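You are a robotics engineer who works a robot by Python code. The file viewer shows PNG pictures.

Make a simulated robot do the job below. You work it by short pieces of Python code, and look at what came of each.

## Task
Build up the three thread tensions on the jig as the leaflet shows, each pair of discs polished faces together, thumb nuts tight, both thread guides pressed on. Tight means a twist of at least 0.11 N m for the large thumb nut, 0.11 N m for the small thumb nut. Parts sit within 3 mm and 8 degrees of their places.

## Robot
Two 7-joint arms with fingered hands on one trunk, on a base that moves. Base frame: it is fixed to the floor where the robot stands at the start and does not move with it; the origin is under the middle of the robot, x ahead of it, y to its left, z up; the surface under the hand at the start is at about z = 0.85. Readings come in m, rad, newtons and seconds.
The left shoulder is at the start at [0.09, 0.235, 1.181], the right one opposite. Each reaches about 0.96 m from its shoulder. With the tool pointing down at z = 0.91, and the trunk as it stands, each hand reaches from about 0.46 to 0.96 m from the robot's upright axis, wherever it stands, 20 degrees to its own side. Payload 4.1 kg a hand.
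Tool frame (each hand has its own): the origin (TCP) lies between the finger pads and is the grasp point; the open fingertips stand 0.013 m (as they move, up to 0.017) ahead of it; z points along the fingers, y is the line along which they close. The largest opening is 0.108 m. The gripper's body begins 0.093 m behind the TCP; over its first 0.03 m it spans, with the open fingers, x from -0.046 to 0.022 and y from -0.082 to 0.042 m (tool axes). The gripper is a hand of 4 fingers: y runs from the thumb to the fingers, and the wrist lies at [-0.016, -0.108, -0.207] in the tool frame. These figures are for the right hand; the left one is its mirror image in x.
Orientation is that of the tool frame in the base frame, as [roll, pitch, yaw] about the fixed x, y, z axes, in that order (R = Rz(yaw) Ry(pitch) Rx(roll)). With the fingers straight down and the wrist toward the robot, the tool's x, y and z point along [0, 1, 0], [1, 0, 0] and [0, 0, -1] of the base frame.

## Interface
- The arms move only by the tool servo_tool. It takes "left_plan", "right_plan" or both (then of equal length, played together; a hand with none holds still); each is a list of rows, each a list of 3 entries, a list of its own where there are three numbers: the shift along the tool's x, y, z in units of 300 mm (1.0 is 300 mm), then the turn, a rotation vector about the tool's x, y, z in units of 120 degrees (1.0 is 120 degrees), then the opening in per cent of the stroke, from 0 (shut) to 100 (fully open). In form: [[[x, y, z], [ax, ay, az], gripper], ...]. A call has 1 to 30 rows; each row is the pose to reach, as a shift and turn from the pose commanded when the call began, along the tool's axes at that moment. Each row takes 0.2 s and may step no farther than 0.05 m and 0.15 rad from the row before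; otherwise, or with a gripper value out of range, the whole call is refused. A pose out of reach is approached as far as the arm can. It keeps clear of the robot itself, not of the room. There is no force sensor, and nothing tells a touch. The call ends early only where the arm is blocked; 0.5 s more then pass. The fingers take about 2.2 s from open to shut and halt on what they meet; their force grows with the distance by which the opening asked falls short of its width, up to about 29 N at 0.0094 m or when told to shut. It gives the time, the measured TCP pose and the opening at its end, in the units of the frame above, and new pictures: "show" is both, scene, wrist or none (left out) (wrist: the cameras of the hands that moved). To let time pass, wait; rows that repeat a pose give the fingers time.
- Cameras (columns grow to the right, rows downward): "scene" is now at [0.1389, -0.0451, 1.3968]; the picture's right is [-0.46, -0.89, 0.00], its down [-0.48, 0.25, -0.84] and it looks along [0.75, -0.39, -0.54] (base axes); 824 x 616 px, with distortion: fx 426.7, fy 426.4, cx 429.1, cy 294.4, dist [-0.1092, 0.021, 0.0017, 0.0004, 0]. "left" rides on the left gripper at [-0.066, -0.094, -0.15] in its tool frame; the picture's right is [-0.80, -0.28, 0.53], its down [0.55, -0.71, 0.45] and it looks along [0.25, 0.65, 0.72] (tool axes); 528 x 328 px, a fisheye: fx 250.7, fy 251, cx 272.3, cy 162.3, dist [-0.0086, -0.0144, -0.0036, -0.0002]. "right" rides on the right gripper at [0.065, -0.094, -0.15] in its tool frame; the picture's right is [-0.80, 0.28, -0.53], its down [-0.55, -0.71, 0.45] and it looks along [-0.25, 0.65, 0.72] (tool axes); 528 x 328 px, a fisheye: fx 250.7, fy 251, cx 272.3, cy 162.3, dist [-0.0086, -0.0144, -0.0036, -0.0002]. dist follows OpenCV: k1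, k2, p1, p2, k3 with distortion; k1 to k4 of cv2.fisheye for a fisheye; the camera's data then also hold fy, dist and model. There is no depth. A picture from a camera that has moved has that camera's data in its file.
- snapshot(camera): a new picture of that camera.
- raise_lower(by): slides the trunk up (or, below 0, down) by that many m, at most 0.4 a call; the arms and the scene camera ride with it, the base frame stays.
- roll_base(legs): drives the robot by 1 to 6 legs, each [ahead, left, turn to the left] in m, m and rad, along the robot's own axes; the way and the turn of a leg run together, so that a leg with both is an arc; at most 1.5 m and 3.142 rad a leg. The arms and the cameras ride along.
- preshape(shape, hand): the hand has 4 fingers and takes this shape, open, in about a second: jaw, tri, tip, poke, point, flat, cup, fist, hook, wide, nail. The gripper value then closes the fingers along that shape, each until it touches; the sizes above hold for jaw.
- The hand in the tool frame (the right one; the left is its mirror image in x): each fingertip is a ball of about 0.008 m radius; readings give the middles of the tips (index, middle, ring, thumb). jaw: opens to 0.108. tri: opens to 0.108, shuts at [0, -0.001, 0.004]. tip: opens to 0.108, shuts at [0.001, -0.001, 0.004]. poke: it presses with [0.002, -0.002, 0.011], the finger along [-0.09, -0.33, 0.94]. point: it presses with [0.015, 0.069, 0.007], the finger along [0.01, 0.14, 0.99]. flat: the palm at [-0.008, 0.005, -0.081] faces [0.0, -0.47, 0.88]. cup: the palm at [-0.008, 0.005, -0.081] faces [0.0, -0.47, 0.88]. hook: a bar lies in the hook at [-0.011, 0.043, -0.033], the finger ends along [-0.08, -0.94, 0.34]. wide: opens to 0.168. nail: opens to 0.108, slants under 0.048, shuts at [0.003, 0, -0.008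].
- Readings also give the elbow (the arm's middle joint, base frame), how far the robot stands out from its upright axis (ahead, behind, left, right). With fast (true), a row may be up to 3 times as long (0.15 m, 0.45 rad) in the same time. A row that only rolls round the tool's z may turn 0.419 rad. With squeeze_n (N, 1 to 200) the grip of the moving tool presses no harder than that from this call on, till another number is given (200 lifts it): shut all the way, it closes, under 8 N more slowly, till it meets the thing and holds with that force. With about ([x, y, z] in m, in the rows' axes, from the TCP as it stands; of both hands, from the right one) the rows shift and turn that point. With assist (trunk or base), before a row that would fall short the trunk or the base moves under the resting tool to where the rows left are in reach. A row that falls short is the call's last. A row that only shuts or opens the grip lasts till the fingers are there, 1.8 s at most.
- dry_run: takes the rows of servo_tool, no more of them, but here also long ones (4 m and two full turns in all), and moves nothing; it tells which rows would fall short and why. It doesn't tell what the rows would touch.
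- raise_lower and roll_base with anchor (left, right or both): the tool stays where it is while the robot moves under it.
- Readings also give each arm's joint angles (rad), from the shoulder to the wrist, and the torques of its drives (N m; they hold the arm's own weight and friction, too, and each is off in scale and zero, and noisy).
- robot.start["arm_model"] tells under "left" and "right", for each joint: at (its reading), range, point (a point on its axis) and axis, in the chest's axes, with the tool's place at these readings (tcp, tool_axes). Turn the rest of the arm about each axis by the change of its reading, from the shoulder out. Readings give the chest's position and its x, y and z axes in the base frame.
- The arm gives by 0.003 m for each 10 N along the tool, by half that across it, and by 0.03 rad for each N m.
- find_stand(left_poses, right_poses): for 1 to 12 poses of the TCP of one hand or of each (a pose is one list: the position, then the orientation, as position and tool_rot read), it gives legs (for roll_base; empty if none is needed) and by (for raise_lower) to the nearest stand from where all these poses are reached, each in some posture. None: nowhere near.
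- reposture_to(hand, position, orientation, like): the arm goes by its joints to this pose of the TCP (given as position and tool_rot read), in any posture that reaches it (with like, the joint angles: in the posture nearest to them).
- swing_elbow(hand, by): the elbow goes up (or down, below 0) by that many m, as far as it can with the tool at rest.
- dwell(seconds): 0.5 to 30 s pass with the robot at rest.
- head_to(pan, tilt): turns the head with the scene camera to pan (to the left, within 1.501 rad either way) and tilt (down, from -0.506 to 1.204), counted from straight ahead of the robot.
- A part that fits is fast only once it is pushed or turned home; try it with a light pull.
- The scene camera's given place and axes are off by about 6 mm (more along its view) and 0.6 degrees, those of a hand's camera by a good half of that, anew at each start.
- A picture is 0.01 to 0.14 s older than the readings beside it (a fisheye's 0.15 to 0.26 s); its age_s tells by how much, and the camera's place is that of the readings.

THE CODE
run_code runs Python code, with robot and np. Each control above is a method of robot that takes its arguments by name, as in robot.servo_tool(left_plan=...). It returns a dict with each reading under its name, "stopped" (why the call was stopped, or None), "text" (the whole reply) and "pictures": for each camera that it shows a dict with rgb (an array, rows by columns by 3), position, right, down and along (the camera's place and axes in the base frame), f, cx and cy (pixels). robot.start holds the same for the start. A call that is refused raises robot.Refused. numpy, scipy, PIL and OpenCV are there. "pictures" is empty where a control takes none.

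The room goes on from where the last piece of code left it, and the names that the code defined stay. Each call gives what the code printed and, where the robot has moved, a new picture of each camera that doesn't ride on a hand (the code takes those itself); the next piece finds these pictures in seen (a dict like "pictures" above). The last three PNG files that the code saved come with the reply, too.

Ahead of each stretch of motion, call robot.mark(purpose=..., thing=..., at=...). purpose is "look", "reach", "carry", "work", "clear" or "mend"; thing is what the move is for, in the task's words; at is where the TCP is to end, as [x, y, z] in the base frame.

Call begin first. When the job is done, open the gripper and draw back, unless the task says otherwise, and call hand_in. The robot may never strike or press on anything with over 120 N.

Request:
begin()

```text
The code runs in /workdir/runs/start0.
time_s: 0.0
left_position: [0.646, 0.1901, 1.1474]
left_tool_rot: [-3.141, -0.001, 1.569]
left_grip_width: 0.1074
left_shape: jaw
left_fingertips: [[-0.0091, 0.0604, 0.0043], [0.01, 0.0621, 0.0039], [0.0281, 0.0619, 0.0001], [0.0069, -0.0613, 0.0015]]
left_joint angles: [1.154, 0.782, -0.471, 2.046, 0.958, -1.993, 1.035]
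left_joint torques: [14.73, 5.15, 8.21, 0.26, -0.91, 0.45, 0.14]
left_elbow: [0.416, 0.4296, 1.1181]
right_position: [0.5144, -0.359, 1.1111]
right_tool_rot: [-3.139, 0.001, 1.572]
right_grip_width: 0.1075
right_shape: jaw
right_fingertips: [[0.009, 0.0608, 0.004], [-0.0098, 0.0622, 0.0039], [-0.0276, 0.0619, -0.0004], [-0.007, -0.0608, 0.0018]]
right_joint angles: [0.75, 1.597, -0.269, 2.032, -1.688, 1.415, -2.463]
right_joint torques: [10.5, 13.37, 7.84, -1.35, 0.44, -0.47, 0.02]
right_elbow: [0.1811, -0.6032, 1.2243]
trunk travel left (down, up): [-0.675, 0.265]
robot x, y, heading: [-0.0002, -0.0007, -0.0]
stands out: [0.728, 0.289, 0.507, 0.678]
chest position: [0.0045, -0.0023, 1.1679]
chest axes: [[1.0, 0.0, -0.0038], [0.0, 1.0, 0.001], [0.0038, -0.001, 1.0]]
head pan, tilt: [-0.482, 0.564]
at 0 s; pictures: scene
```

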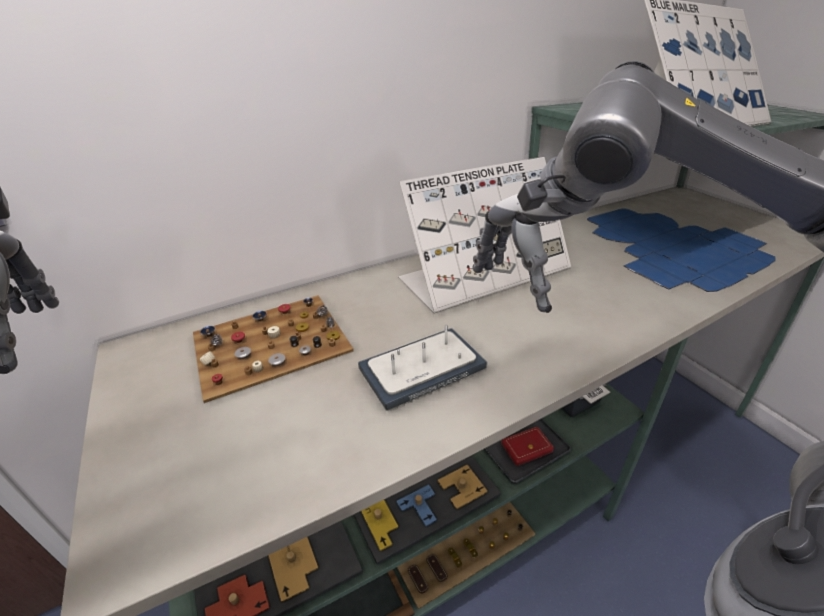

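```python
import os, json
from PIL import Image
print(os.getcwd())
s=robot.start
for k,v in s.items():
    if k not in ('pictures','text'): print(k, v)
for c in ['scene','left','right']:
    r=robot.snapshot(camera=c)
    p=r['pictures'][c]
    print(c,{k:v for k,v in p.items() if k!='rgb'})
    im=Image.fromarray(p['rgb'])
    im.resize((im.width*2,im.height*2),Image.LANCZOS).save(f'{c}.png')
```

```text
/workdir/runs/start0
stopped None
time_s 0.0
left_position [0.646, 0.1901, 1.1474]
left_tool_rot [-3.141, -0.001, 1.569]
left_grip_width 0.1074
left_shape jaw
left_fingertips [[-0.0091, 0.0604, 0.0043], [0.01, 0.0621, 0.0039], [0.0281, 0.0619, 0.0001], [0.0069, -0.0613, 0.0015]]
left_joint angles [1.154, 0.782, -0.471, 2.046, 0.958, -1.993, 1.035]
left_joint torques [14.73, 5.15, 8.21, 0.26, -0.91, 0.45, 0.14]
left_elbow [0.416, 0.4296, 1.1181]
right_position [0.5144, -0.359, 1.1111]
right_tool_rot [-3.139, 0.001, 1.572]
right_grip_width 0.1075
right_shape jaw
right_fingertips [[0.009, 0.0608, 0.004], [-0.0098, 0.0622, 0.0039], [-0.0276, 0.0619, -0.0004], [-0.007, -0.0608, 0.0018]]
right_joint angles [0.75, 1.597, -0.269, 2.032, -1.688, 1.415, -2.463]
right_joint torques [10.5, 13.37, 7.84, -1.35, 0.44, -0.47, 0.02]
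right_elbow [0.1811, -0.6032, 1.2243]
trunk travel left (down, up) [-0.675, 0.265]
robot x, y, heading [-0.0002, -0.0007, -0.0]
stands out [0.728, 0.289, 0.507, 0.678]
chest position [0.0045, -0.0023, 1.1679]
chest axes [[1.0, 0.0, -0.0038], [0.0, 1.0, 0.001], [0.0038, -0.001, 1.0]]
head pan, tilt [-0.482, 0.564]
arm_model {'left': {'at': [1.15279, 0.78278, -0.47141, 2.04465, 0.95906, -1.99334, 1.03585], 'range': [[-1.15192, 2.96706], [-0.40143, 2.56563], [-2.56563, 2.56563], [0.03491, 2.51327], [-2.86234, 2.86234], [-2.00713, 2.00713], [-3.00197, 3.00197]], 'point': [[0.0656, 0.1668, 0.0004], [0.0854, 0.2366, 0.0127], [0.1785, 0.2997, -0.0107], [0.4131, 0.428, -0.047], [0.4566, 0.352, 0.02], [0.5284, 0.2094, 0.1907], [0.5618, 0.2094, 0.1469]], 'axis': [[0.0011, -0.9556, -0.2946], [0.4026, -0.2693, 0.8749], [-0.8103, -0.5495, 0.2038], [0.1966, -0.5824, -0.7888], [-0.1215, 0.7838, -0.609], [-0.6836, -0.5109, -0.5212], [-0.6065, 0.0004, 0.7951]], 'slides': [False, False, False, False, False, False, False], 'tcp': [0.6379, 0.193, -0.0156], 'tool_axes': [[-0.0007, 1.0, -0.0011], [1.0, 0.0007, 0.0059], [0.0059, -0.0011, -1.0]]}, 'right': {'at': [0.75067, 1.59715, -0.26896, 2.03191, -1.68843, 1.41599, -2.46214], 'range': [[-1.15192, 2.96706], [-0.40143, 2.56563], [-2.56563, 2.56563], [0.03491, 2.51327], [-2.86234, 2.86234], [-2.00713, 2.00713], [-3.00197, 3.00197]], 'point': [[0.0656, -0.1645, 0.0007], [0.0804, -0.2364, 0.0064], [0.1015, -0.3487, 0.0176], [0.1786, -0.6043, 0.0573], [0.2705, -0.5634, 0.1023], [0.396, -0.3732, 0.1544], [0.4294, -0.3732, 0.1107]], 'axis': [[-0.0011, -0.9551, 0.2964], [-0.7287, -0.2022, -0.6543], [0.184, -0.9781, 0.0973], [-0.4422, 0.006, 0.8969], [0.7042, 0.6216, 0.343], [-0.4997, 0.7772, -0.3825], [0.6069, -0.0009, -0.7948]], 'slides': [False, False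, False, False, False, False, False], 'tcp': [0.5055, -0.3572, -0.0519], 'tool_axes': [[-0.0004, 1.0, -0.0015], [1.0, 0.0004, 0.0064], [0.0064, -0.0015, -1.0]]}}
scene {'position': array([ 0.1389, -0.0451,  1.3968]), 'right': array([-0.4638, -0.8859,  0.0009]), 'down': array([-0.4763,  0.2485, -0.8435]), 'along': array([ 0.747 , -0.3917, -0.5372]), 'f': 426.7, 'cx': 429.1, 'cy': 294.4, 'fy': 426.4, 'dist': array([-0.1092,  0.021 ,  0.0017,  0.0004,  0.    ]), 'model': 'radial', 'age_s': 0.117}
left {'position': array([0.5535, 0.1255, 1.2992]), 'right': array([-0.2835, -0.7971, -0.5332]), 'down': array([-0.7064,  0.5497, -0.446 ]), 'along': array([ 0.6486,  0.2502, -0.7189]), 'f': 250.7, 'cx': 272.3, 'cy': 162.3, 'fy': 251.0, 'dist': array([-0.0086, -0.0144, -0.0036, -0.0002]), 'model': 'fisheye', 'age_s': 0.202}
right {'position': array([ 0.4207, -0.2946,  1.2609]), 'right': array([ 0.2835, -0.7985,  0.5311]), 'down': array([-0.7061, -0.5485, -0.4479]), 'along': array([ 0.6489, -0.2481, -0.7193]), 'f': 250.7, 'cx': 272.3, 'cy': 162.3, 'fy': 251.0, 'dist': array([-0.0086, -0.0144, -0.0036, -0.0002]), 'model': 'fisheye', 'age_s': 0.17}
at 0 s; pictures: scene.png, left.png, right.png
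```

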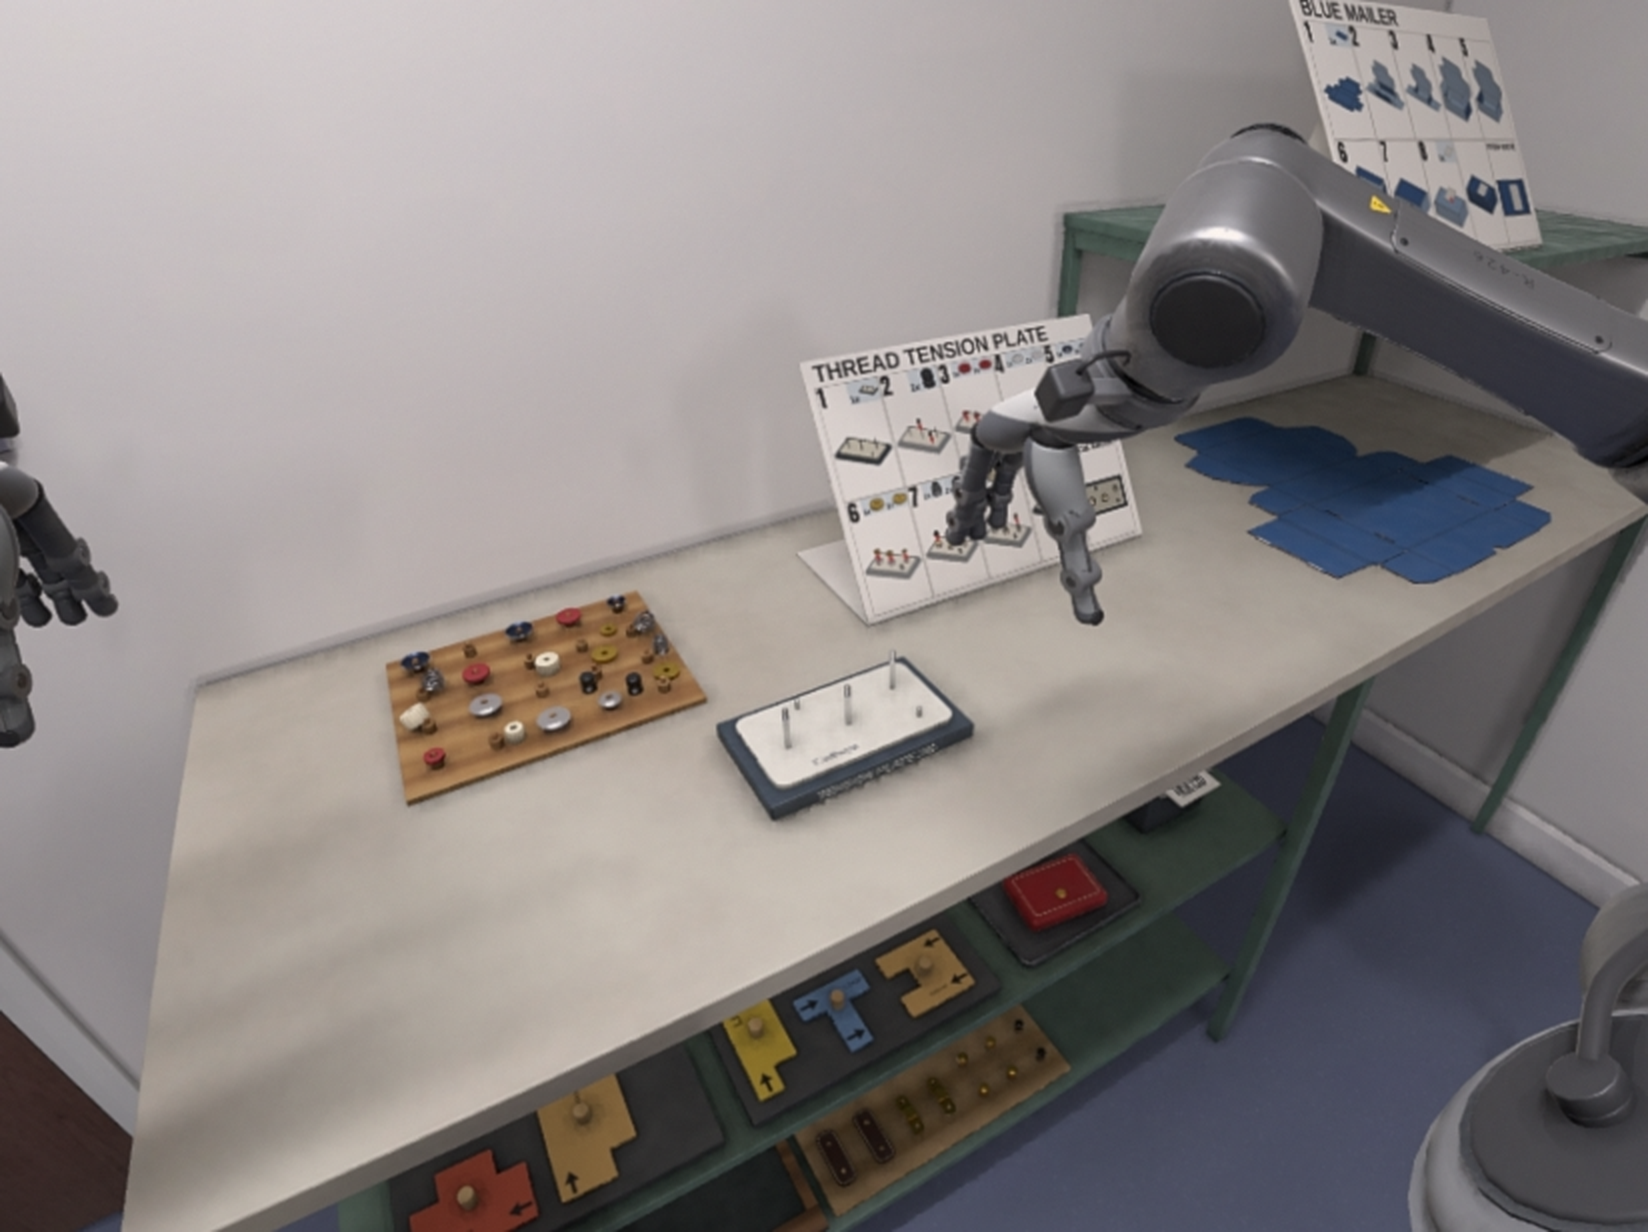

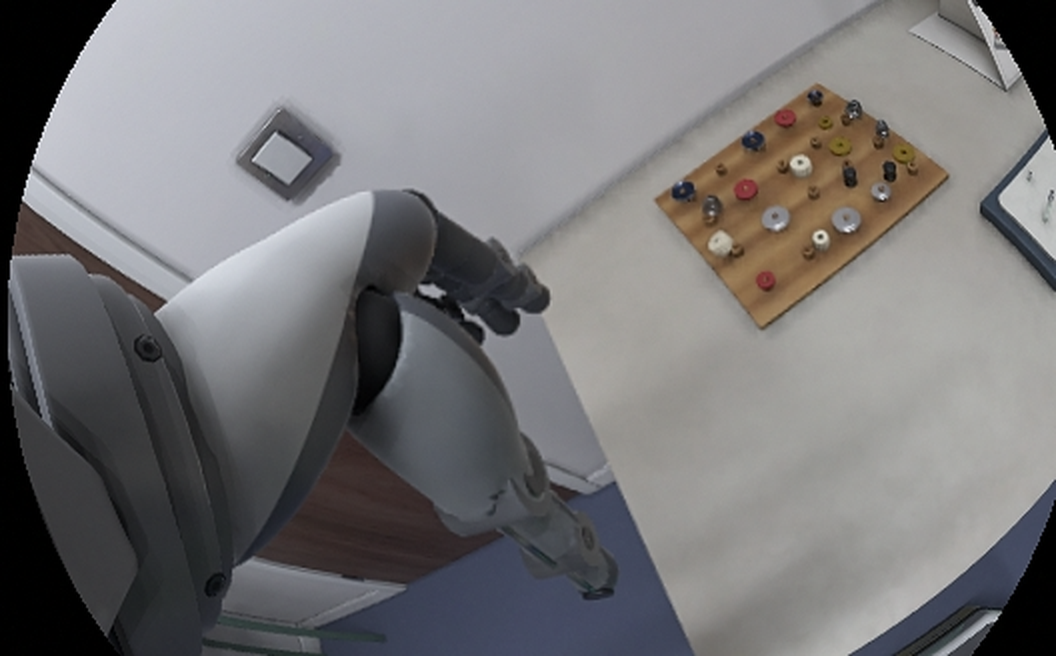

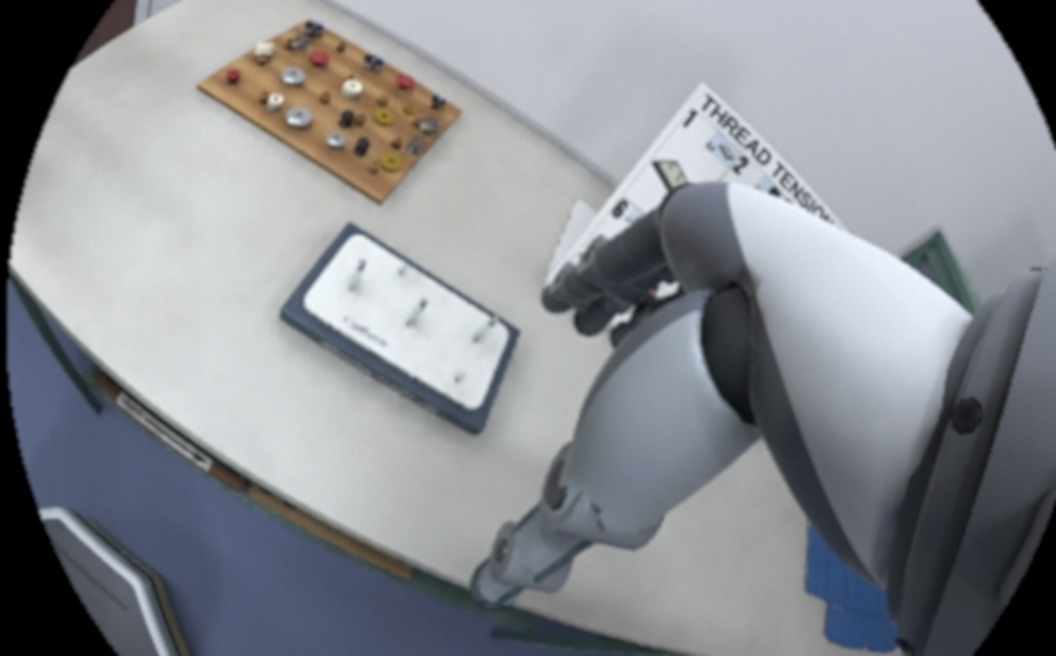

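```python
import cv2
from scipy.spatial.transform import Rotation as Rot
from PIL import ImageDraw
np.set_printoptions(precision=4,suppress=True,linewidth=160)
def camR(p):
    R=np.stack([p['right'],p['down'],p['along']],1).astype(float)
    U,_,Vt=np.linalg.svd(R); return U@Vt
def Kmat(p): return np.array([[p['f'],0,p['cx']],[0,p['fy'],p['cy']],[0,0,1.]])
def proj(p,X):
    X=np.atleast_2d(np.array(X,float))
    Xc=(X-p['position'])@camR(p)
    if p['model']=='fisheye':
        r=np.hypot(Xc[:,0],Xc[:,1]); th=np.arctan2(r,Xc[:,2]); k=p['dist']
        td=th*(1+k[0]*th**2+k[1]*th**4+k[2]*th**6+k[3]*th**8)
        s=td/np.maximum(r,1e-12)
        return np.stack([p['f']*Xc[:,0]*s+p['cx'],p['fy']*Xc[:,1]*s+p['cy']],1)
    x=Xc[:,0]/Xc[:,2]; y=Xc[:,1]/Xc[:,2]; k1,k2,p1,p2,k3=p['dist']; r2=x*x+y*y
    c=1+k1*r2+k2*r2**2+k3*r2**3
    xd=x*c+2*p1*x*y+p2*(r2+2*x*x); yd=y*c+p1*(r2+2*y*y)+2*p2*x*y
    return np.stack([p['f']*xd+p['cx'],p['fy']*yd+p['cy']],1)
def ray(p,uv):
    uv=np.atleast_2d(np.array(uv,float))
    if p['model']=='fisheye':
        x=(uv[:,0]-p['cx'])/p['f']; y=(uv[:,1]-p['cy'])/p['fy']; td=np.hypot(x,y); th=td.copy(); k=p['dist']
        for _ in range(20):
            th=td/(1+k[0]*th**2+k[1]*th**4+k[2]*th**6+k[3]*th**8)
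        s=np.sin(th)/np.maximum(td,1e-12)
        d=np.stack([x*s,y*s,np.cos(th)],1)
    else:
        n=cv2.undistortPointsIter(uv.reshape(-1,1,2),Kmat(p),np.array(p['dist'],float),None,None,(3,50,1e-10)).reshape(-1,2)
        d=np.c_[n,np.ones(len(n))]; d/=np.linalg.norm(d,axis=1)[:,None]
    return d@camR(p).T
def onz(p,uv,z):
    d=ray(p,uv); t=(z-p['position'][2])/d[:,2]
    return p['position']+d*t[:,None]
def tri(obs):
    A=np.zeros((3,3));b=np.zeros(3)
    for p,uv in obs:
        d=ray(p,uv)[0]; M=np.eye(3)-np.outer(d,d); A+=M; b+=M@p['position']
    X=np.linalg.solve(A,b)
    return X,[np.round(proj(p,X)[0]-np.array(uv),2) for p,uv in obs]
def crop(p,box,s,name,grid=0,marks=None):
    rgb=p['rgb'] if isinstance(p,dict) else p
    x0,y0,x1,y1=box
    im=Image.fromarray(np.clip(rgb,0,255).astype(np.uint8)).crop(box).resize(((x1-x0)*s,(y1-y0)*s),Image.BICUBIC)
    d=ImageDraw.Draw(im)
    if grid:
        for x in range((x0//grid+1)*grid,x1,grid):
            X=(x-x0+.5)*s; d.line([X,0,X,8],fill=(255,0,0)); d.text((X+2,8),str(x),fill=(255,0,0))
        for y in range((y0//grid+1)*grid,y1,grid):
            Y=(y-y0+.5)*s; d.line([0,Y,8,Y],fill=(255,0,0)); d.text((10,Y-5),str(y),fill=(255,0,0))
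    if marks is not None:
        for m in marks:
            X=(m[0]-x0+.5)*s;Y=(m[1]-y0+.5)*s
            d.ellipse([X-2,Y-2,X+2,Y+2],fill=(0,255,0))
    if name: im.save(name)
    return im
def snapavg(c,n=6):
    ps=[robot.snapshot(camera=c)['pictures'][c] for _ in range(n)]
    p=dict(ps[-1]); p['rgb']=np.mean([q['rgb'].astype(float) for q in ps],0)
    p['diff']=float(np.abs(ps[0]['rgb'].astype(float)-ps[-1]['rgb']).mean())
    return p
S0=snapavg('scene');L0=snapavg('left');R0=snapavg('right')
print(S0['diff'],L0['diff'],R0['diff'])
crop(S0,(180,280,370,415),8,'a.png',10)
crop(S0,(390,145,590,320),7,'b.png',10)
crop(L0,(315,30,485,175),8,'c.png',10)
print(onz(S0,[[204,400],[353,350],[319,296],[193,332],[387,409],[486,367],[434,311],[571,267]],0.85))
```

```text
0.8007108183079057 8.311962998891353 4.3094916389504805
[[ 0.7763  0.069   0.85  ]
 [ 0.7869 -0.2142  0.85  ]
 [ 1.0148 -0.2074  0.85  ]
 [ 1.0021  0.0784  0.85  ]
 [ 0.6132 -0.2138  0.85  ]
 [ 0.6233 -0.4206  0.85  ]
 [ 0.8326 -0.4213  0.85  ]
 [ 0.8447 -0.8465  0.85  ]]
at 0 s; pictures: a.png, b.png, c.png
```

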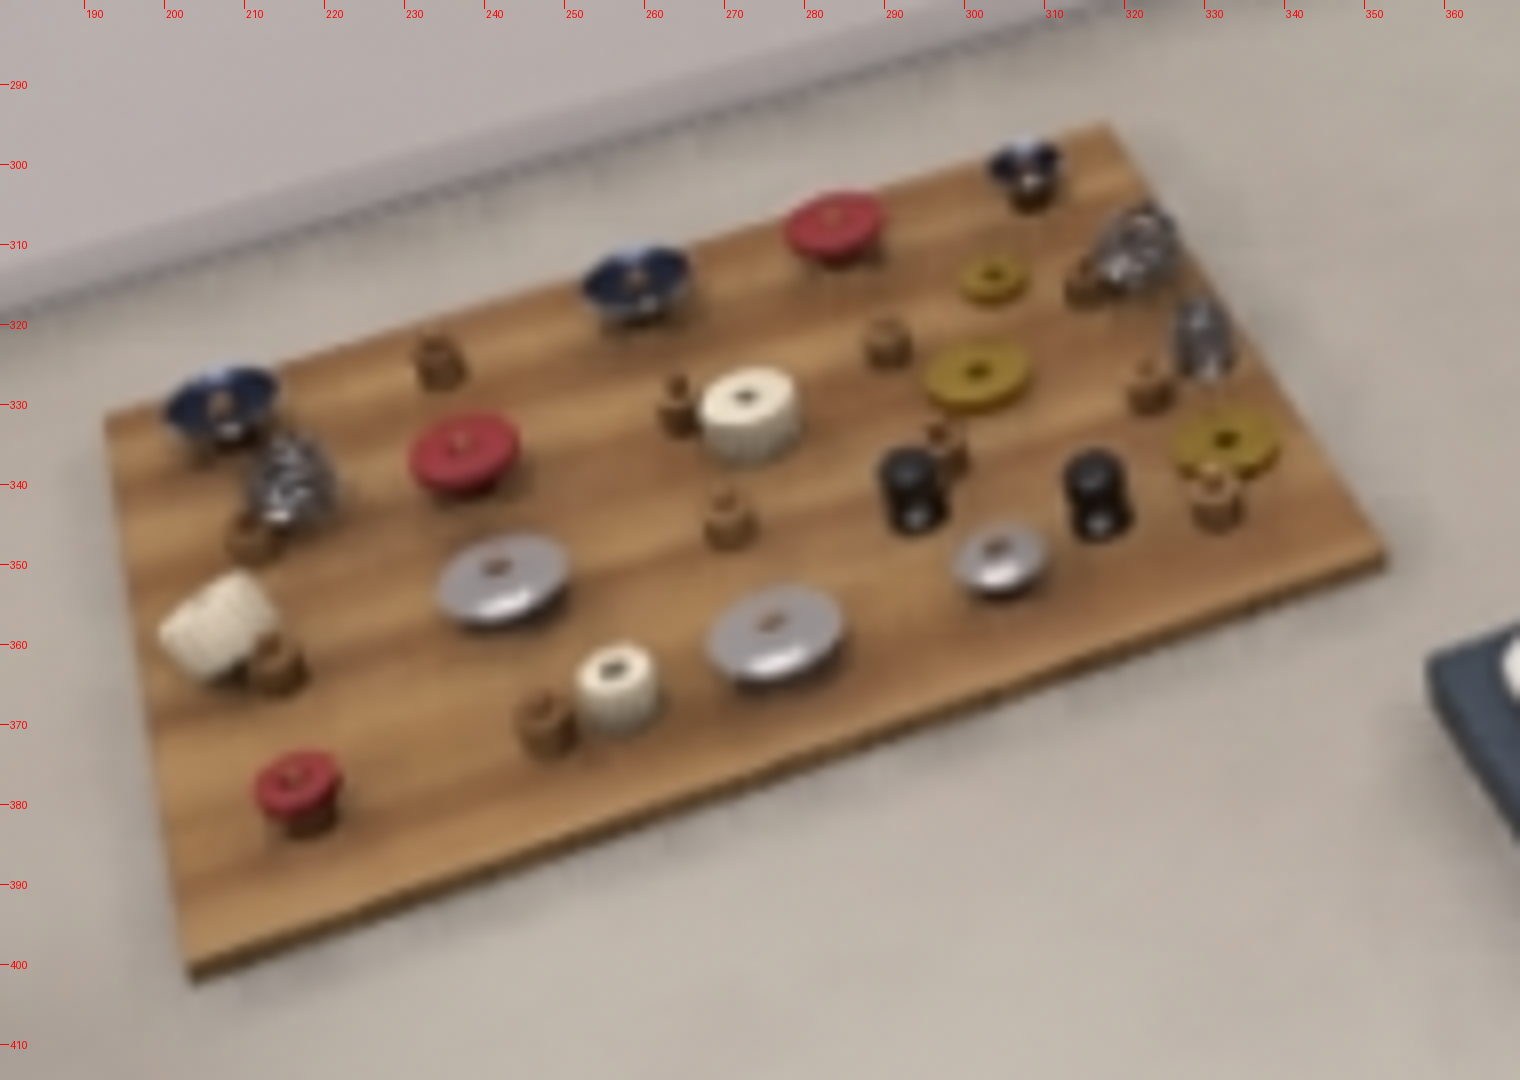

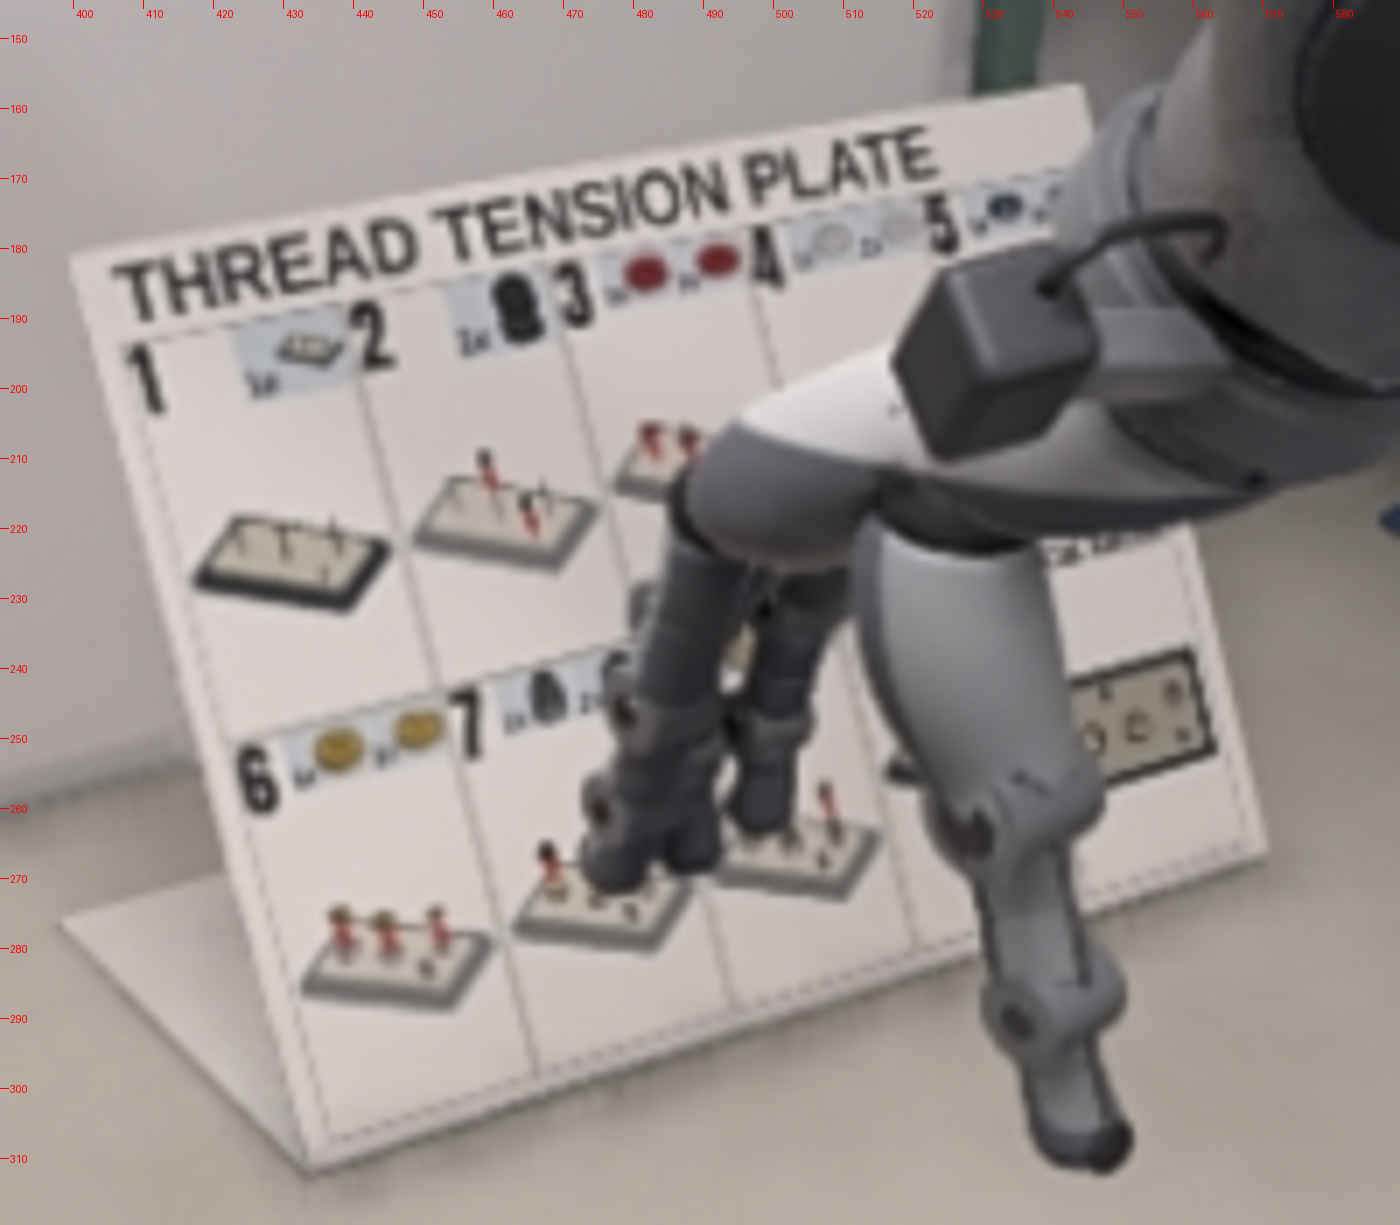

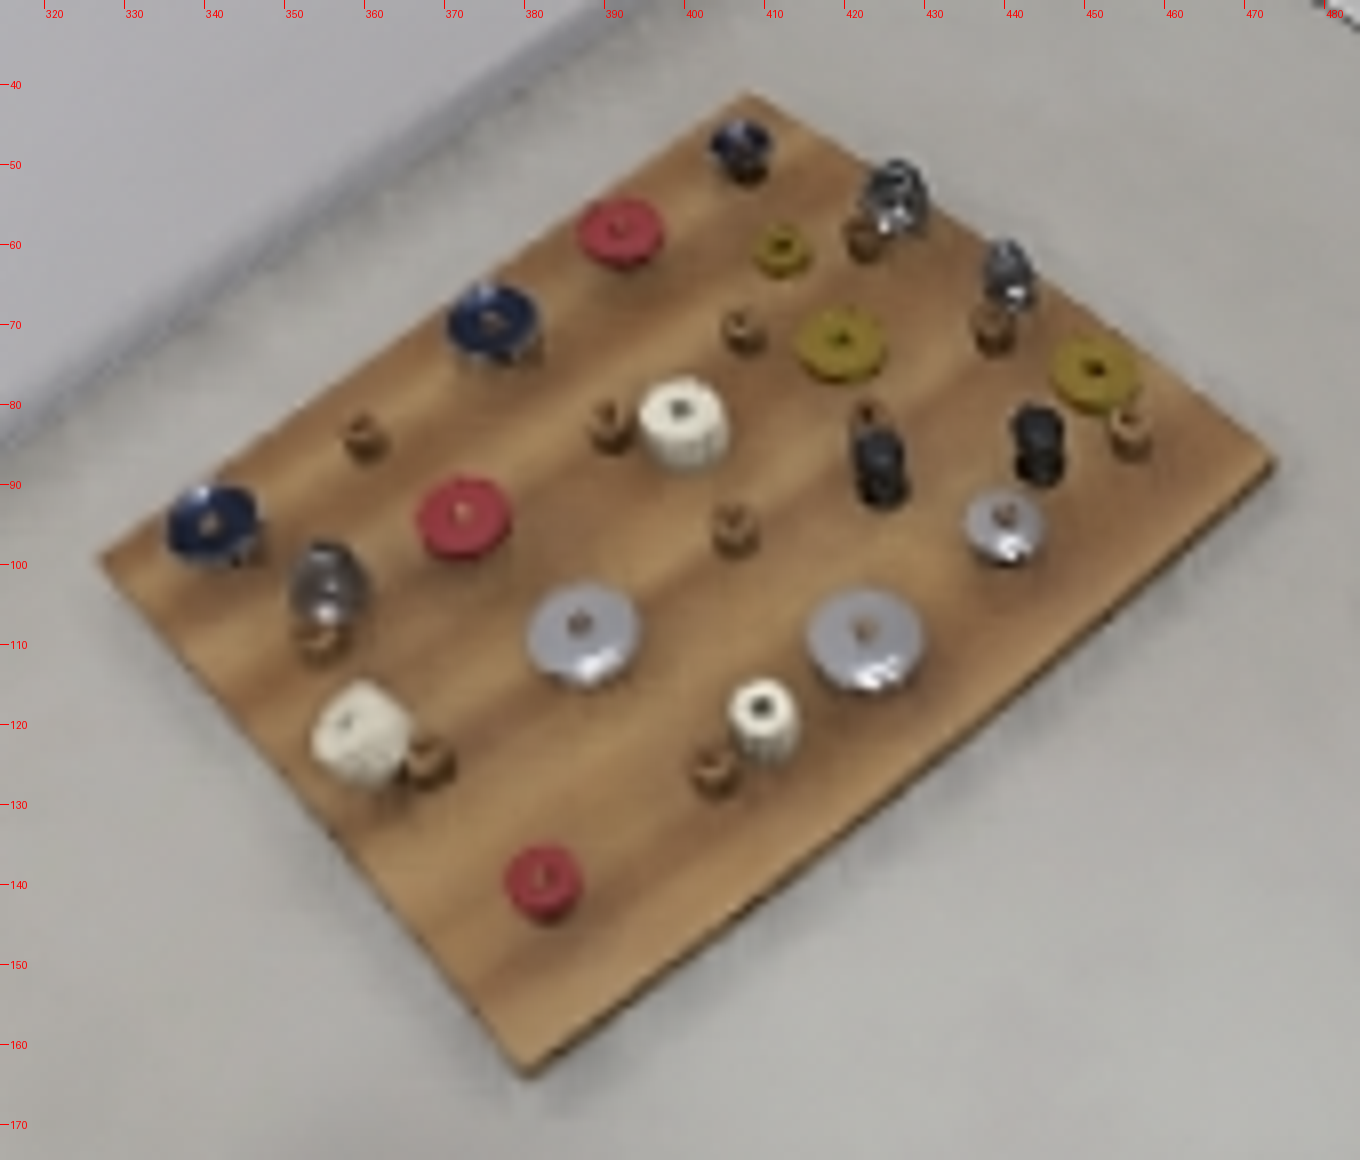

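```python
print('edge',onz(S0,[[140,603],[400,477],[620,364],[810,266],[98,342],[70,560]],0.85))
crop(S0,(350,315,500,420),10,'a.png',10)
crop(R0,(130,100,275,225),8,'b.png',10)
# board corners, triangulated
for a,b in [((203,400.5),(380,163)),((353,349),(474,86.5)),((318,294.5),(408,40.5)),((192.5,331.5),(326.5,99))]:
    print(tri([(S0,a),(L0,b)]))
print(onz(R0,[[25,254],[70,285],[100,325]],0.3),onz(R0,[[25,254],[70,285],[100,325]],0.2))
print(onz(L0,[[500,305],[480,305],[445,327]],0.3))
```

```text
edge [[ 0.4609  0.1685  0.85  ]
 [ 0.4841 -0.179   0.85  ]
 [ 0.5062 -0.6554  0.85  ]
 [ 0.5204 -1.5163  0.85  ]
 [ 1.0618  0.2762  0.85  ]
 [ 0.5536  0.2555  0.85  ]]
(array([0.803 , 0.0727, 0.829 ]), [array([ 1.3 , -1.41]), array([-0.61,  1.45])])
(array([ 0.8029, -0.2209,  0.8442]), [array([ 0.83, -2.27]), array([-0.14,  2.1 ])])
(array([ 1.0404, -0.2128,  0.8459]), [array([ 0.62, -2.65]), array([0.25, 2.31])])
(array([1.055 , 0.0819, 0.8232]), [array([ 1.47, -2.33]), array([-0.36,  2.18])])
[[ 0.2571  0.1078  0.3   ]
 [ 0.2907 -0.1099  0.3   ]
 [ 0.2236 -0.2673  0.3   ]] [[ 0.24    0.1496  0.2   ]
 [ 0.2772 -0.0907  0.2   ]
 [ 0.2031 -0.2645  0.2   ]]
[[ 0.2664 -0.1263  0.3   ]
 [ 0.3302 -0.0517  0.3   ]
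 [ 0.3394  0.1014  0.3   ]]
at 0 s; pictures: a.png, b.png
```

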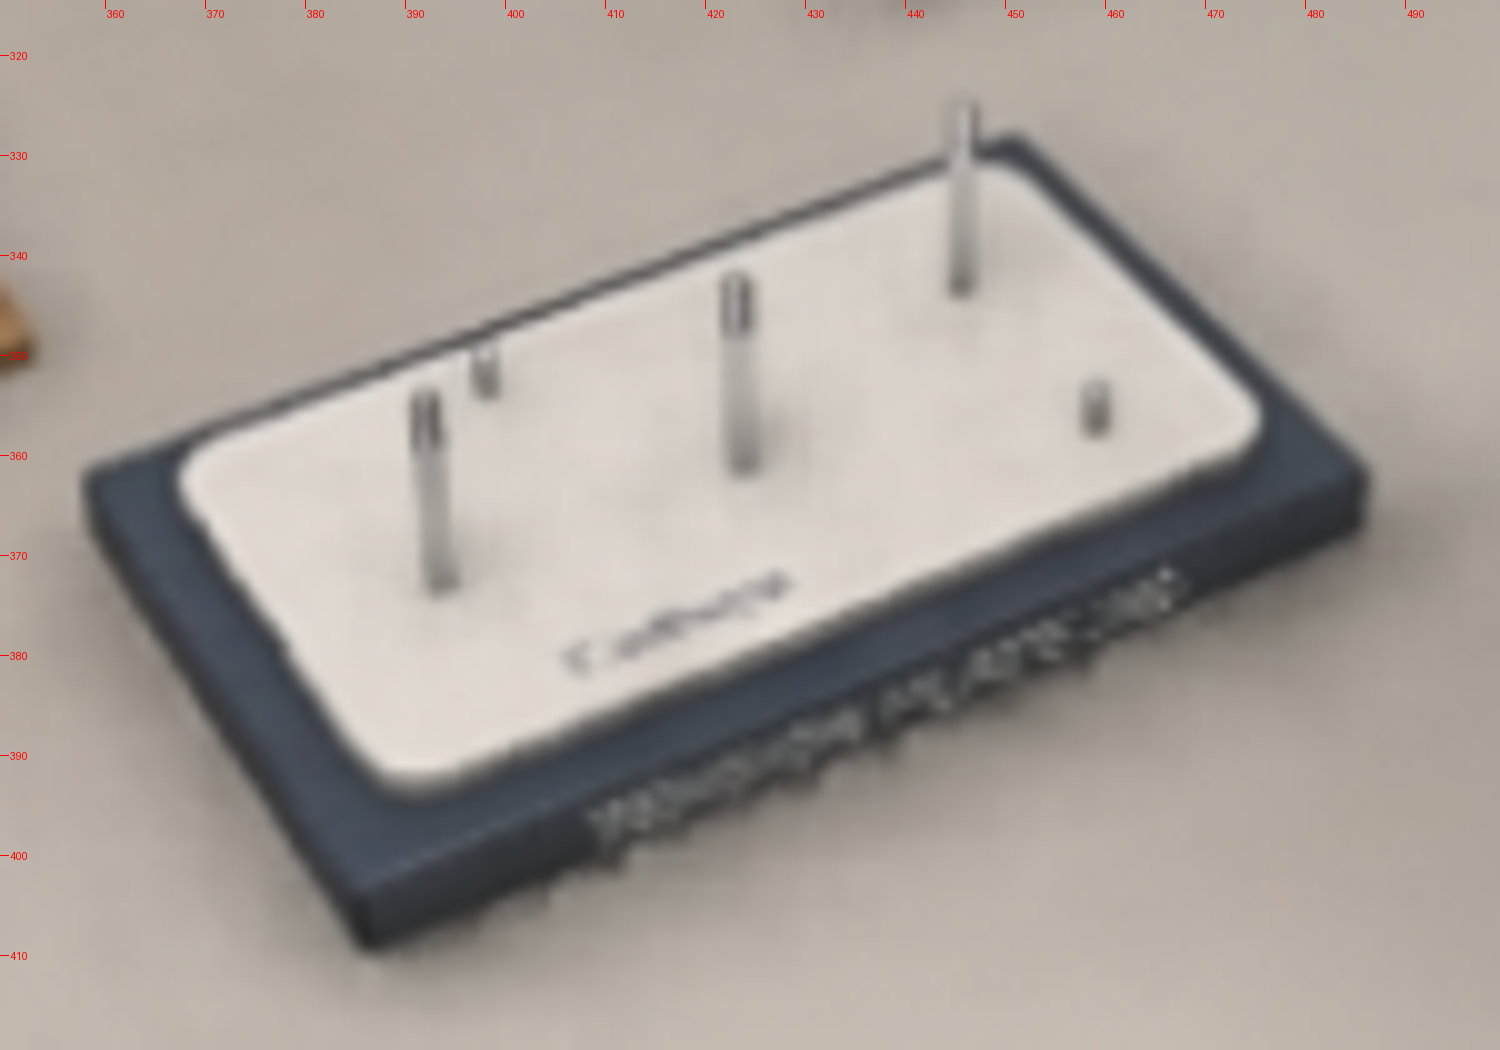

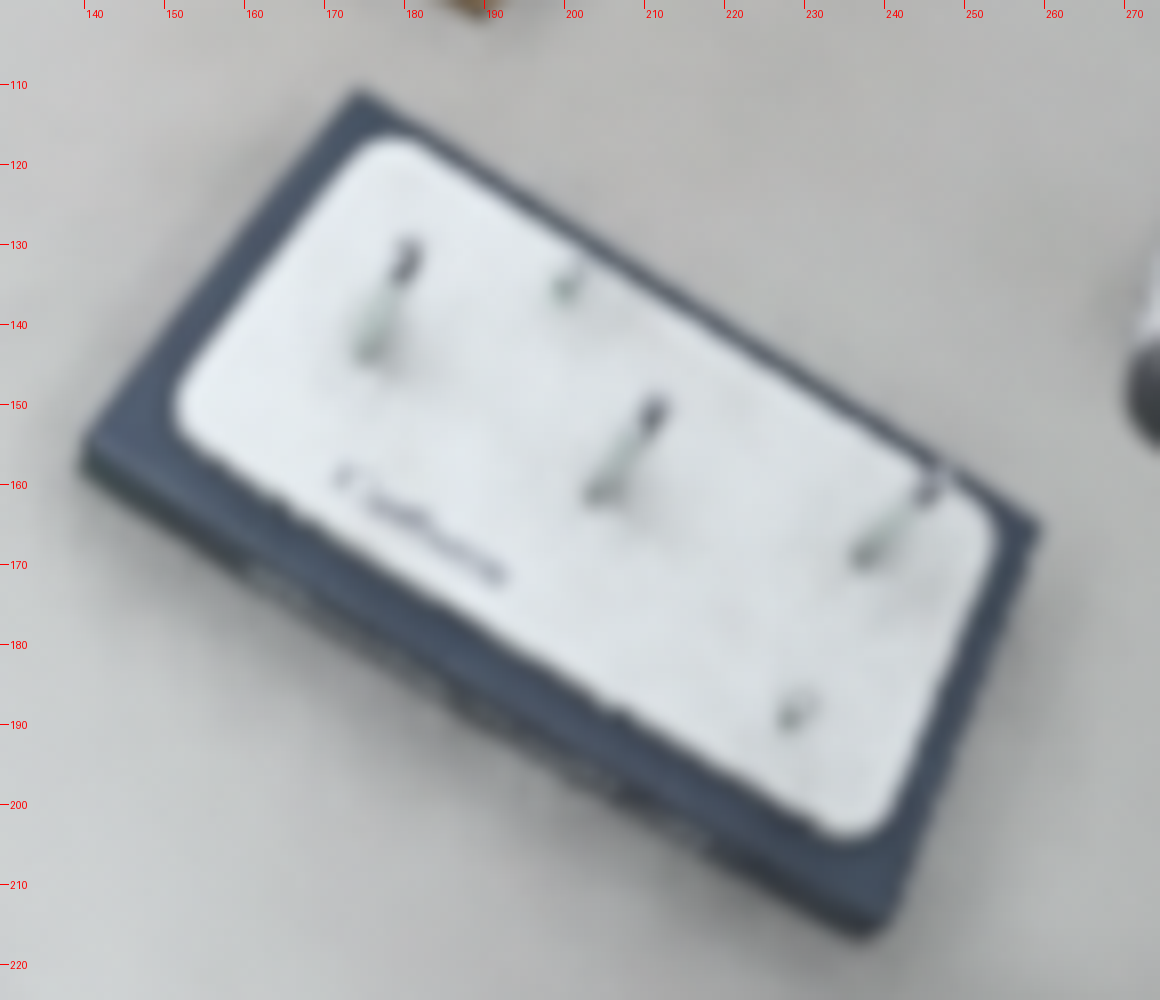

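```python
print('lamp',onz(S0,[[795,545],[710,600],[760,520]],0.05),onz(S0,[[795,545],[710,600],[760,520]],0.2),onz(S0,[[795,545]],0.5))
print('shelf leg foot',onz(S0,[[610,519],[740,415]],0.0))
AM=robot.start['arm_model']
def fk(hand,q,full=False):
    m=AM[hand]; R=np.eye(3); t=np.zeros(3); pts=[];axs=[]
    for i in range(7):
        a=np.array(m['axis'][i]);a/=np.linalg.norm(a); p=np.array(m['point'][i])
        pts.append(R@p+t); axs.append(R@a)
        Ri=Rot.from_rotvec(a*(q[i]-m['at'][i])).as_matrix()
        t=t+R@(p-Ri@p); R=R@Ri
    P=R@np.array(m['tcp'])+t; RR=R@np.array(m['tool_axes']).T
    return (P,RR,np.array(pts),np.array(axs)) if full else (P,RR)
def Rdown(yaw=0.0,pitch=0.0,roll=0.0):
    # yaw about base z (deg), 0 = wrist toward the robot; pitch about tool x, roll about tool y
    R=np.array([[0,1,0],[1,0,0],[0,0,-1.]]).T
    return Rot.from_euler('z',yaw,degrees=True).as_matrix()@R@Rot.from_euler('xy',[pitch,roll],degrees=True).as_matrix()
def ik(hand,P,R,q0,it=150,marg=0.03):
    rg=np.array(AM[hand]['range']); lo=rg[:,0]+marg; hi=rg[:,1]-marg; q=np.clip(np.array(q0,float),lo,hi); mid=rg.mean(1); sp=(rg[:,1]-rg[:,0])/2
    for k in range(it):
        p,r,pts,axs=fk(hand,q,True)
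        e=np.r_[P-p,0.3*Rot.from_matrix(R@r.T).as_rotvec()]
        J=np.r_[np.cross(axs,p-pts).T,0.3*axs.T]
        Jp=J.T@np.linalg.inv(J@J.T+1e-4*np.eye(6))
        g=-((q-mid)/sp)**5*0.3*(k<it-15)
        dq=Jp@e+(np.eye(7)-Jp@J)@g
        dq*=min(1,0.2/np.abs(dq).max()); q=np.clip(q+dq,lo,hi)
    return q,np.linalg.norm(e),np.min(np.minimum(q-rg[:,0],rg[:,1]-q))
q0=robot.start['left_joint angles']
for bx,by,dz in [(0.13,-0.25,0),(0.13,-0.35,0),(0.13,-0.35,-0.1),(0.13,-0.25,-0.1),(0.13,-0.3,0.1)]:
    ch=np.array([bx+.004,by,1.168+dz]); print('stand',bx,by,dz)
    for nm,P in [('farL',[1.0,0.05,0.87]),('farR',[1.01,-0.19,0.87]),('nearL',[0.82,0.04,0.86]),('s1',[0.66,-0.25,0.9]),('s3',[0.68,-0.38,0.9])]:
        out=[]
        for yaw in [-120,-90,-60,-30,0,30,60]:
            q,e,mg=ik('left',np.array(P)-ch,Rdown(yaw),q0,60)
            out.append(f'{yaw}:{mg:.2f}' if e<1e-3 else f'{yaw}:--  ')
        print('  ',nm,' '.join(out))
```

```text
lamp [[ 0.1271 -1.379   0.05  ]
 [ 0.177  -0.9851  0.05  ]
 [ 0.2392 -1.3617  0.05  ]] [[ 0.1284 -1.2304  0.2   ]
 [ 0.1727 -0.8804  0.2   ]
 [ 0.2281 -1.2151  0.2   ]] [[ 0.131  -0.9333  0.5   ]]
shelf leg foot [[ 0.526  -0.9489  0.    ]
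 [ 0.5677 -1.8237  0.    ]]
stand 0.13 -0.25 0
   farL -120:--   -90:--   -60:--   -30:0.69 0:0.95 30:0.78 60:0.47
   farR -120:--   -90:--   -60:--   -30:0.59 0:0.65 30:0.32 60:--  
   nearL -120:0.35 -90:0.62 -60:0.87 -30:0.72 0:0.64 30:0.55 60:0.36
   s1 -120:0.66 -90:0.45 -60:0.30 -30:0.24 0:0.24 30:0.33 60:--  
   s3 -120:0.75 -90:0.71 -60:0.57 -30:0.53 0:0.49 30:0.43 60:0.17
stand 0.13 -0.35 0
   farL -120:--   -90:--   -60:--   -30:--   0:0.79 30:0.79 60:0.41
   farR -120:--   -90:--   -60:--   -30:0.72 0:0.83 30:0.70 60:--  
   nearL -120:0.21 -90:0.51 -60:0.79 -30:0.84 0:0.72 30:0.66 60:0.42
   s1 -120:0.59 -90:0.39 -60:0.22 -30:0.14 0:0.11 30:0.16 60:0.04
   s3 -120:0.73 -90:0.55 -60:0.40 -30:0.34 0:0.35 30:0.38 60:0.08
stand 0.13 -0.35 -0.1
   farL -120:--   -90:--   -60:--   -30:--   0:0.89 30:0.74 60:0.57
   farR -120:--   -90:--   -60:--   -30:0.83 0:0.83 30:0.63 60:--  
   nearL -120:0.15 -90:0.44 -60:0.71 -30:0.78 0:0.64 30:0.61 60:0.44
   s1 -120:0.58 -90:0.37 -60:0.18 -30:0.07 0:0.04 30:0.11 60:0.14
   s3 -120:0.65 -90:0.52 -60:0.35 -30:0.27 0:0.29 30:0.40 60:0.21
stand 0.13 -0.25 -0.1
   farL -120:--   -90:--   -60:--   -30:0.81 0:0.85 30:0.66 60:0.47
   farR -120:--   -90:--   -60:--   -30:0.73 0:0.74 30:0.54 60:--  
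   nearL -120:0.28 -90:0.55 -60:0.80 -30:0.65 0:0.55 30:0.55 60:0.40
   s1 -120:0.65 -90:0.42 -60:0.25 -30:0.17 0:0.18 30:0.28 60:0.15
   s3 -120:0.68 -90:0.68 -60:0.52 -30:0.46 0:0.51 30:0.52 60:0.29
stand 0.13 -0.3 0.1
   farL -120:--   -90:--   -60:--   -30:--   0:0.63 30:0.58 60:--  
   farR -120:--   -90:--   -60:--   -30:--   0:0.50 30:--   60:--  
   nearL -120:0.29 -90:0.61 -60:0.91 -30:0.91 0:0.83 30:0.66 60:0.34
   s1 -120:0.71 -90:0.51 -60:0.38 -30:0.33 0:0.33 30:0.20 60:0.04
   s3 -120:0.79 -90:0.72 -60:0.60 -30:0.57 0:0.40 30:0.27 60:0.09
at 0 s; pictures: none, as the robot has not moved
```

```python
robot.mark(purpose='reach',thing='parts board and jig',at=[0.766,-0.06,1.147])
r=robot.roll_base(legs=[[0.12,-0.25,0.0]])
print(r['text'])
S1=snapavg('scene',3); L1=snapavg('left',12)
r=robot.head_to(pan=-0.12,tilt=0.70)
print(r['text'])
last=r
crop(L1,(0,0,528,328),3,'a.png',20)
```

```text
time_s: 2.6
left_position: [0.7621, -0.0582, 1.1488]
left_tool_rot: [-3.141, -0.003, 1.571]
left_grip_width: 0.1074
left_shape: jaw
left_fingertips: [[-0.0091, 0.0604, 0.0043], [0.01, 0.0621, 0.0039], [0.0281, 0.0619, 0.0001], [0.0069, -0.0613, 0.0015]]
left_joint angles: [1.154, 0.784, -0.471, 2.046, 0.96, -1.995, 1.037]
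left_joint torques: [14.89, 5.31, 8.51, 0.37, -0.96, 0.59, 0.15]
left_elbow: [0.533, 0.1745, 1.1193]
right_position: [0.6295, -0.6101, 1.1115]
right_tool_rot: [-3.139, 0.001, 1.573]
right_grip_width: 0.1075
right_shape: jaw
right_fingertips: [[0.009, 0.0608, 0.004], [-0.0098, 0.0622, 0.0039], [-0.0276, 0.0619, -0.0004], [-0.007, -0.0608, 0.0018]]
right_joint angles: [0.75, 1.597, -0.269, 2.032, -1.688, 1.417, -2.463]
right_joint torques: [10.29, 12.71, 7.66, -1.45, 0.35, -0.41, -0.01]
right_elbow: [0.3022, -0.856, 1.2237]
trunk travel left (down, up): [-0.675, 0.265]
robot x, y, heading: [0.114, -0.2478, 0.001]
stands out: [0.728, 0.289, 0.508, 0.677]
chest position: [0.12, -0.2508, 1.169]
chest axes: [[1.0, 0.0004, -0.0036], [-0.0004, 1.0, 0.0005], [0.0036, -0.0005, 1.0]]
head pan, tilt: [-0.482, 0.564]
time_s: 3.8
left_position: [0.7623, -0.0587, 1.1487]
left_tool_rot: [-3.141, -0.003, 1.571]
left_grip_width: 0.1074
left_shape: jaw
left_fingertips: [[-0.0091, 0.0604, 0.0043], [0.01, 0.0621, 0.0039], [0.0281, 0.0619, 0.0001], [0.0069, -0.0613, 0.0015]]
left_joint angles: [1.154, 0.782, -0.471, 2.044, 0.96, -1.995, 1.037]
left_joint torques: [15.24, 5.77, 8.62, -0.43, -0.92, 0.54, 0.17]
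left_elbow: [0.533, 0.1745, 1.1193]
right_position: [0.6297, -0.6105, 1.1111]
right_tool_rot: [-3.139, -0.001, 1.572]
right_grip_width: 0.1075
right_shape: jaw
right_fingertips: [[0.009, 0.0608, 0.004], [-0.0098, 0.0622, 0.0039], [-0.0276, 0.0619, -0.0004], [-0.007, -0.0608, 0.0018]]
right_joint angles: [0.75, 1.597, -0.269, 2.032, -1.688, 1.415, -2.463]
right_joint torques: [10.57, 12.63, 8.06, -1.61, 0.33, -0.5, 0.01]
right_elbow: [0.3022, -0.856, 1.2237]
trunk travel left (down, up): [-0.675, 0.265]
robot x, y, heading: [0.1139, -0.2477, 0.001]
stands out: [0.728, 0.289, 0.507, 0.678]
chest position: [0.1201, -0.2511, 1.169]
chest axes: [[1.0, 0.0004, -0.0037], [-0.0004, 1.0, 0.0009], [0.0037, -0.0009, 1.0]]
head pan, tilt: [-0.122, 0.7]
at 4 s; pictures: scene, a.png
```

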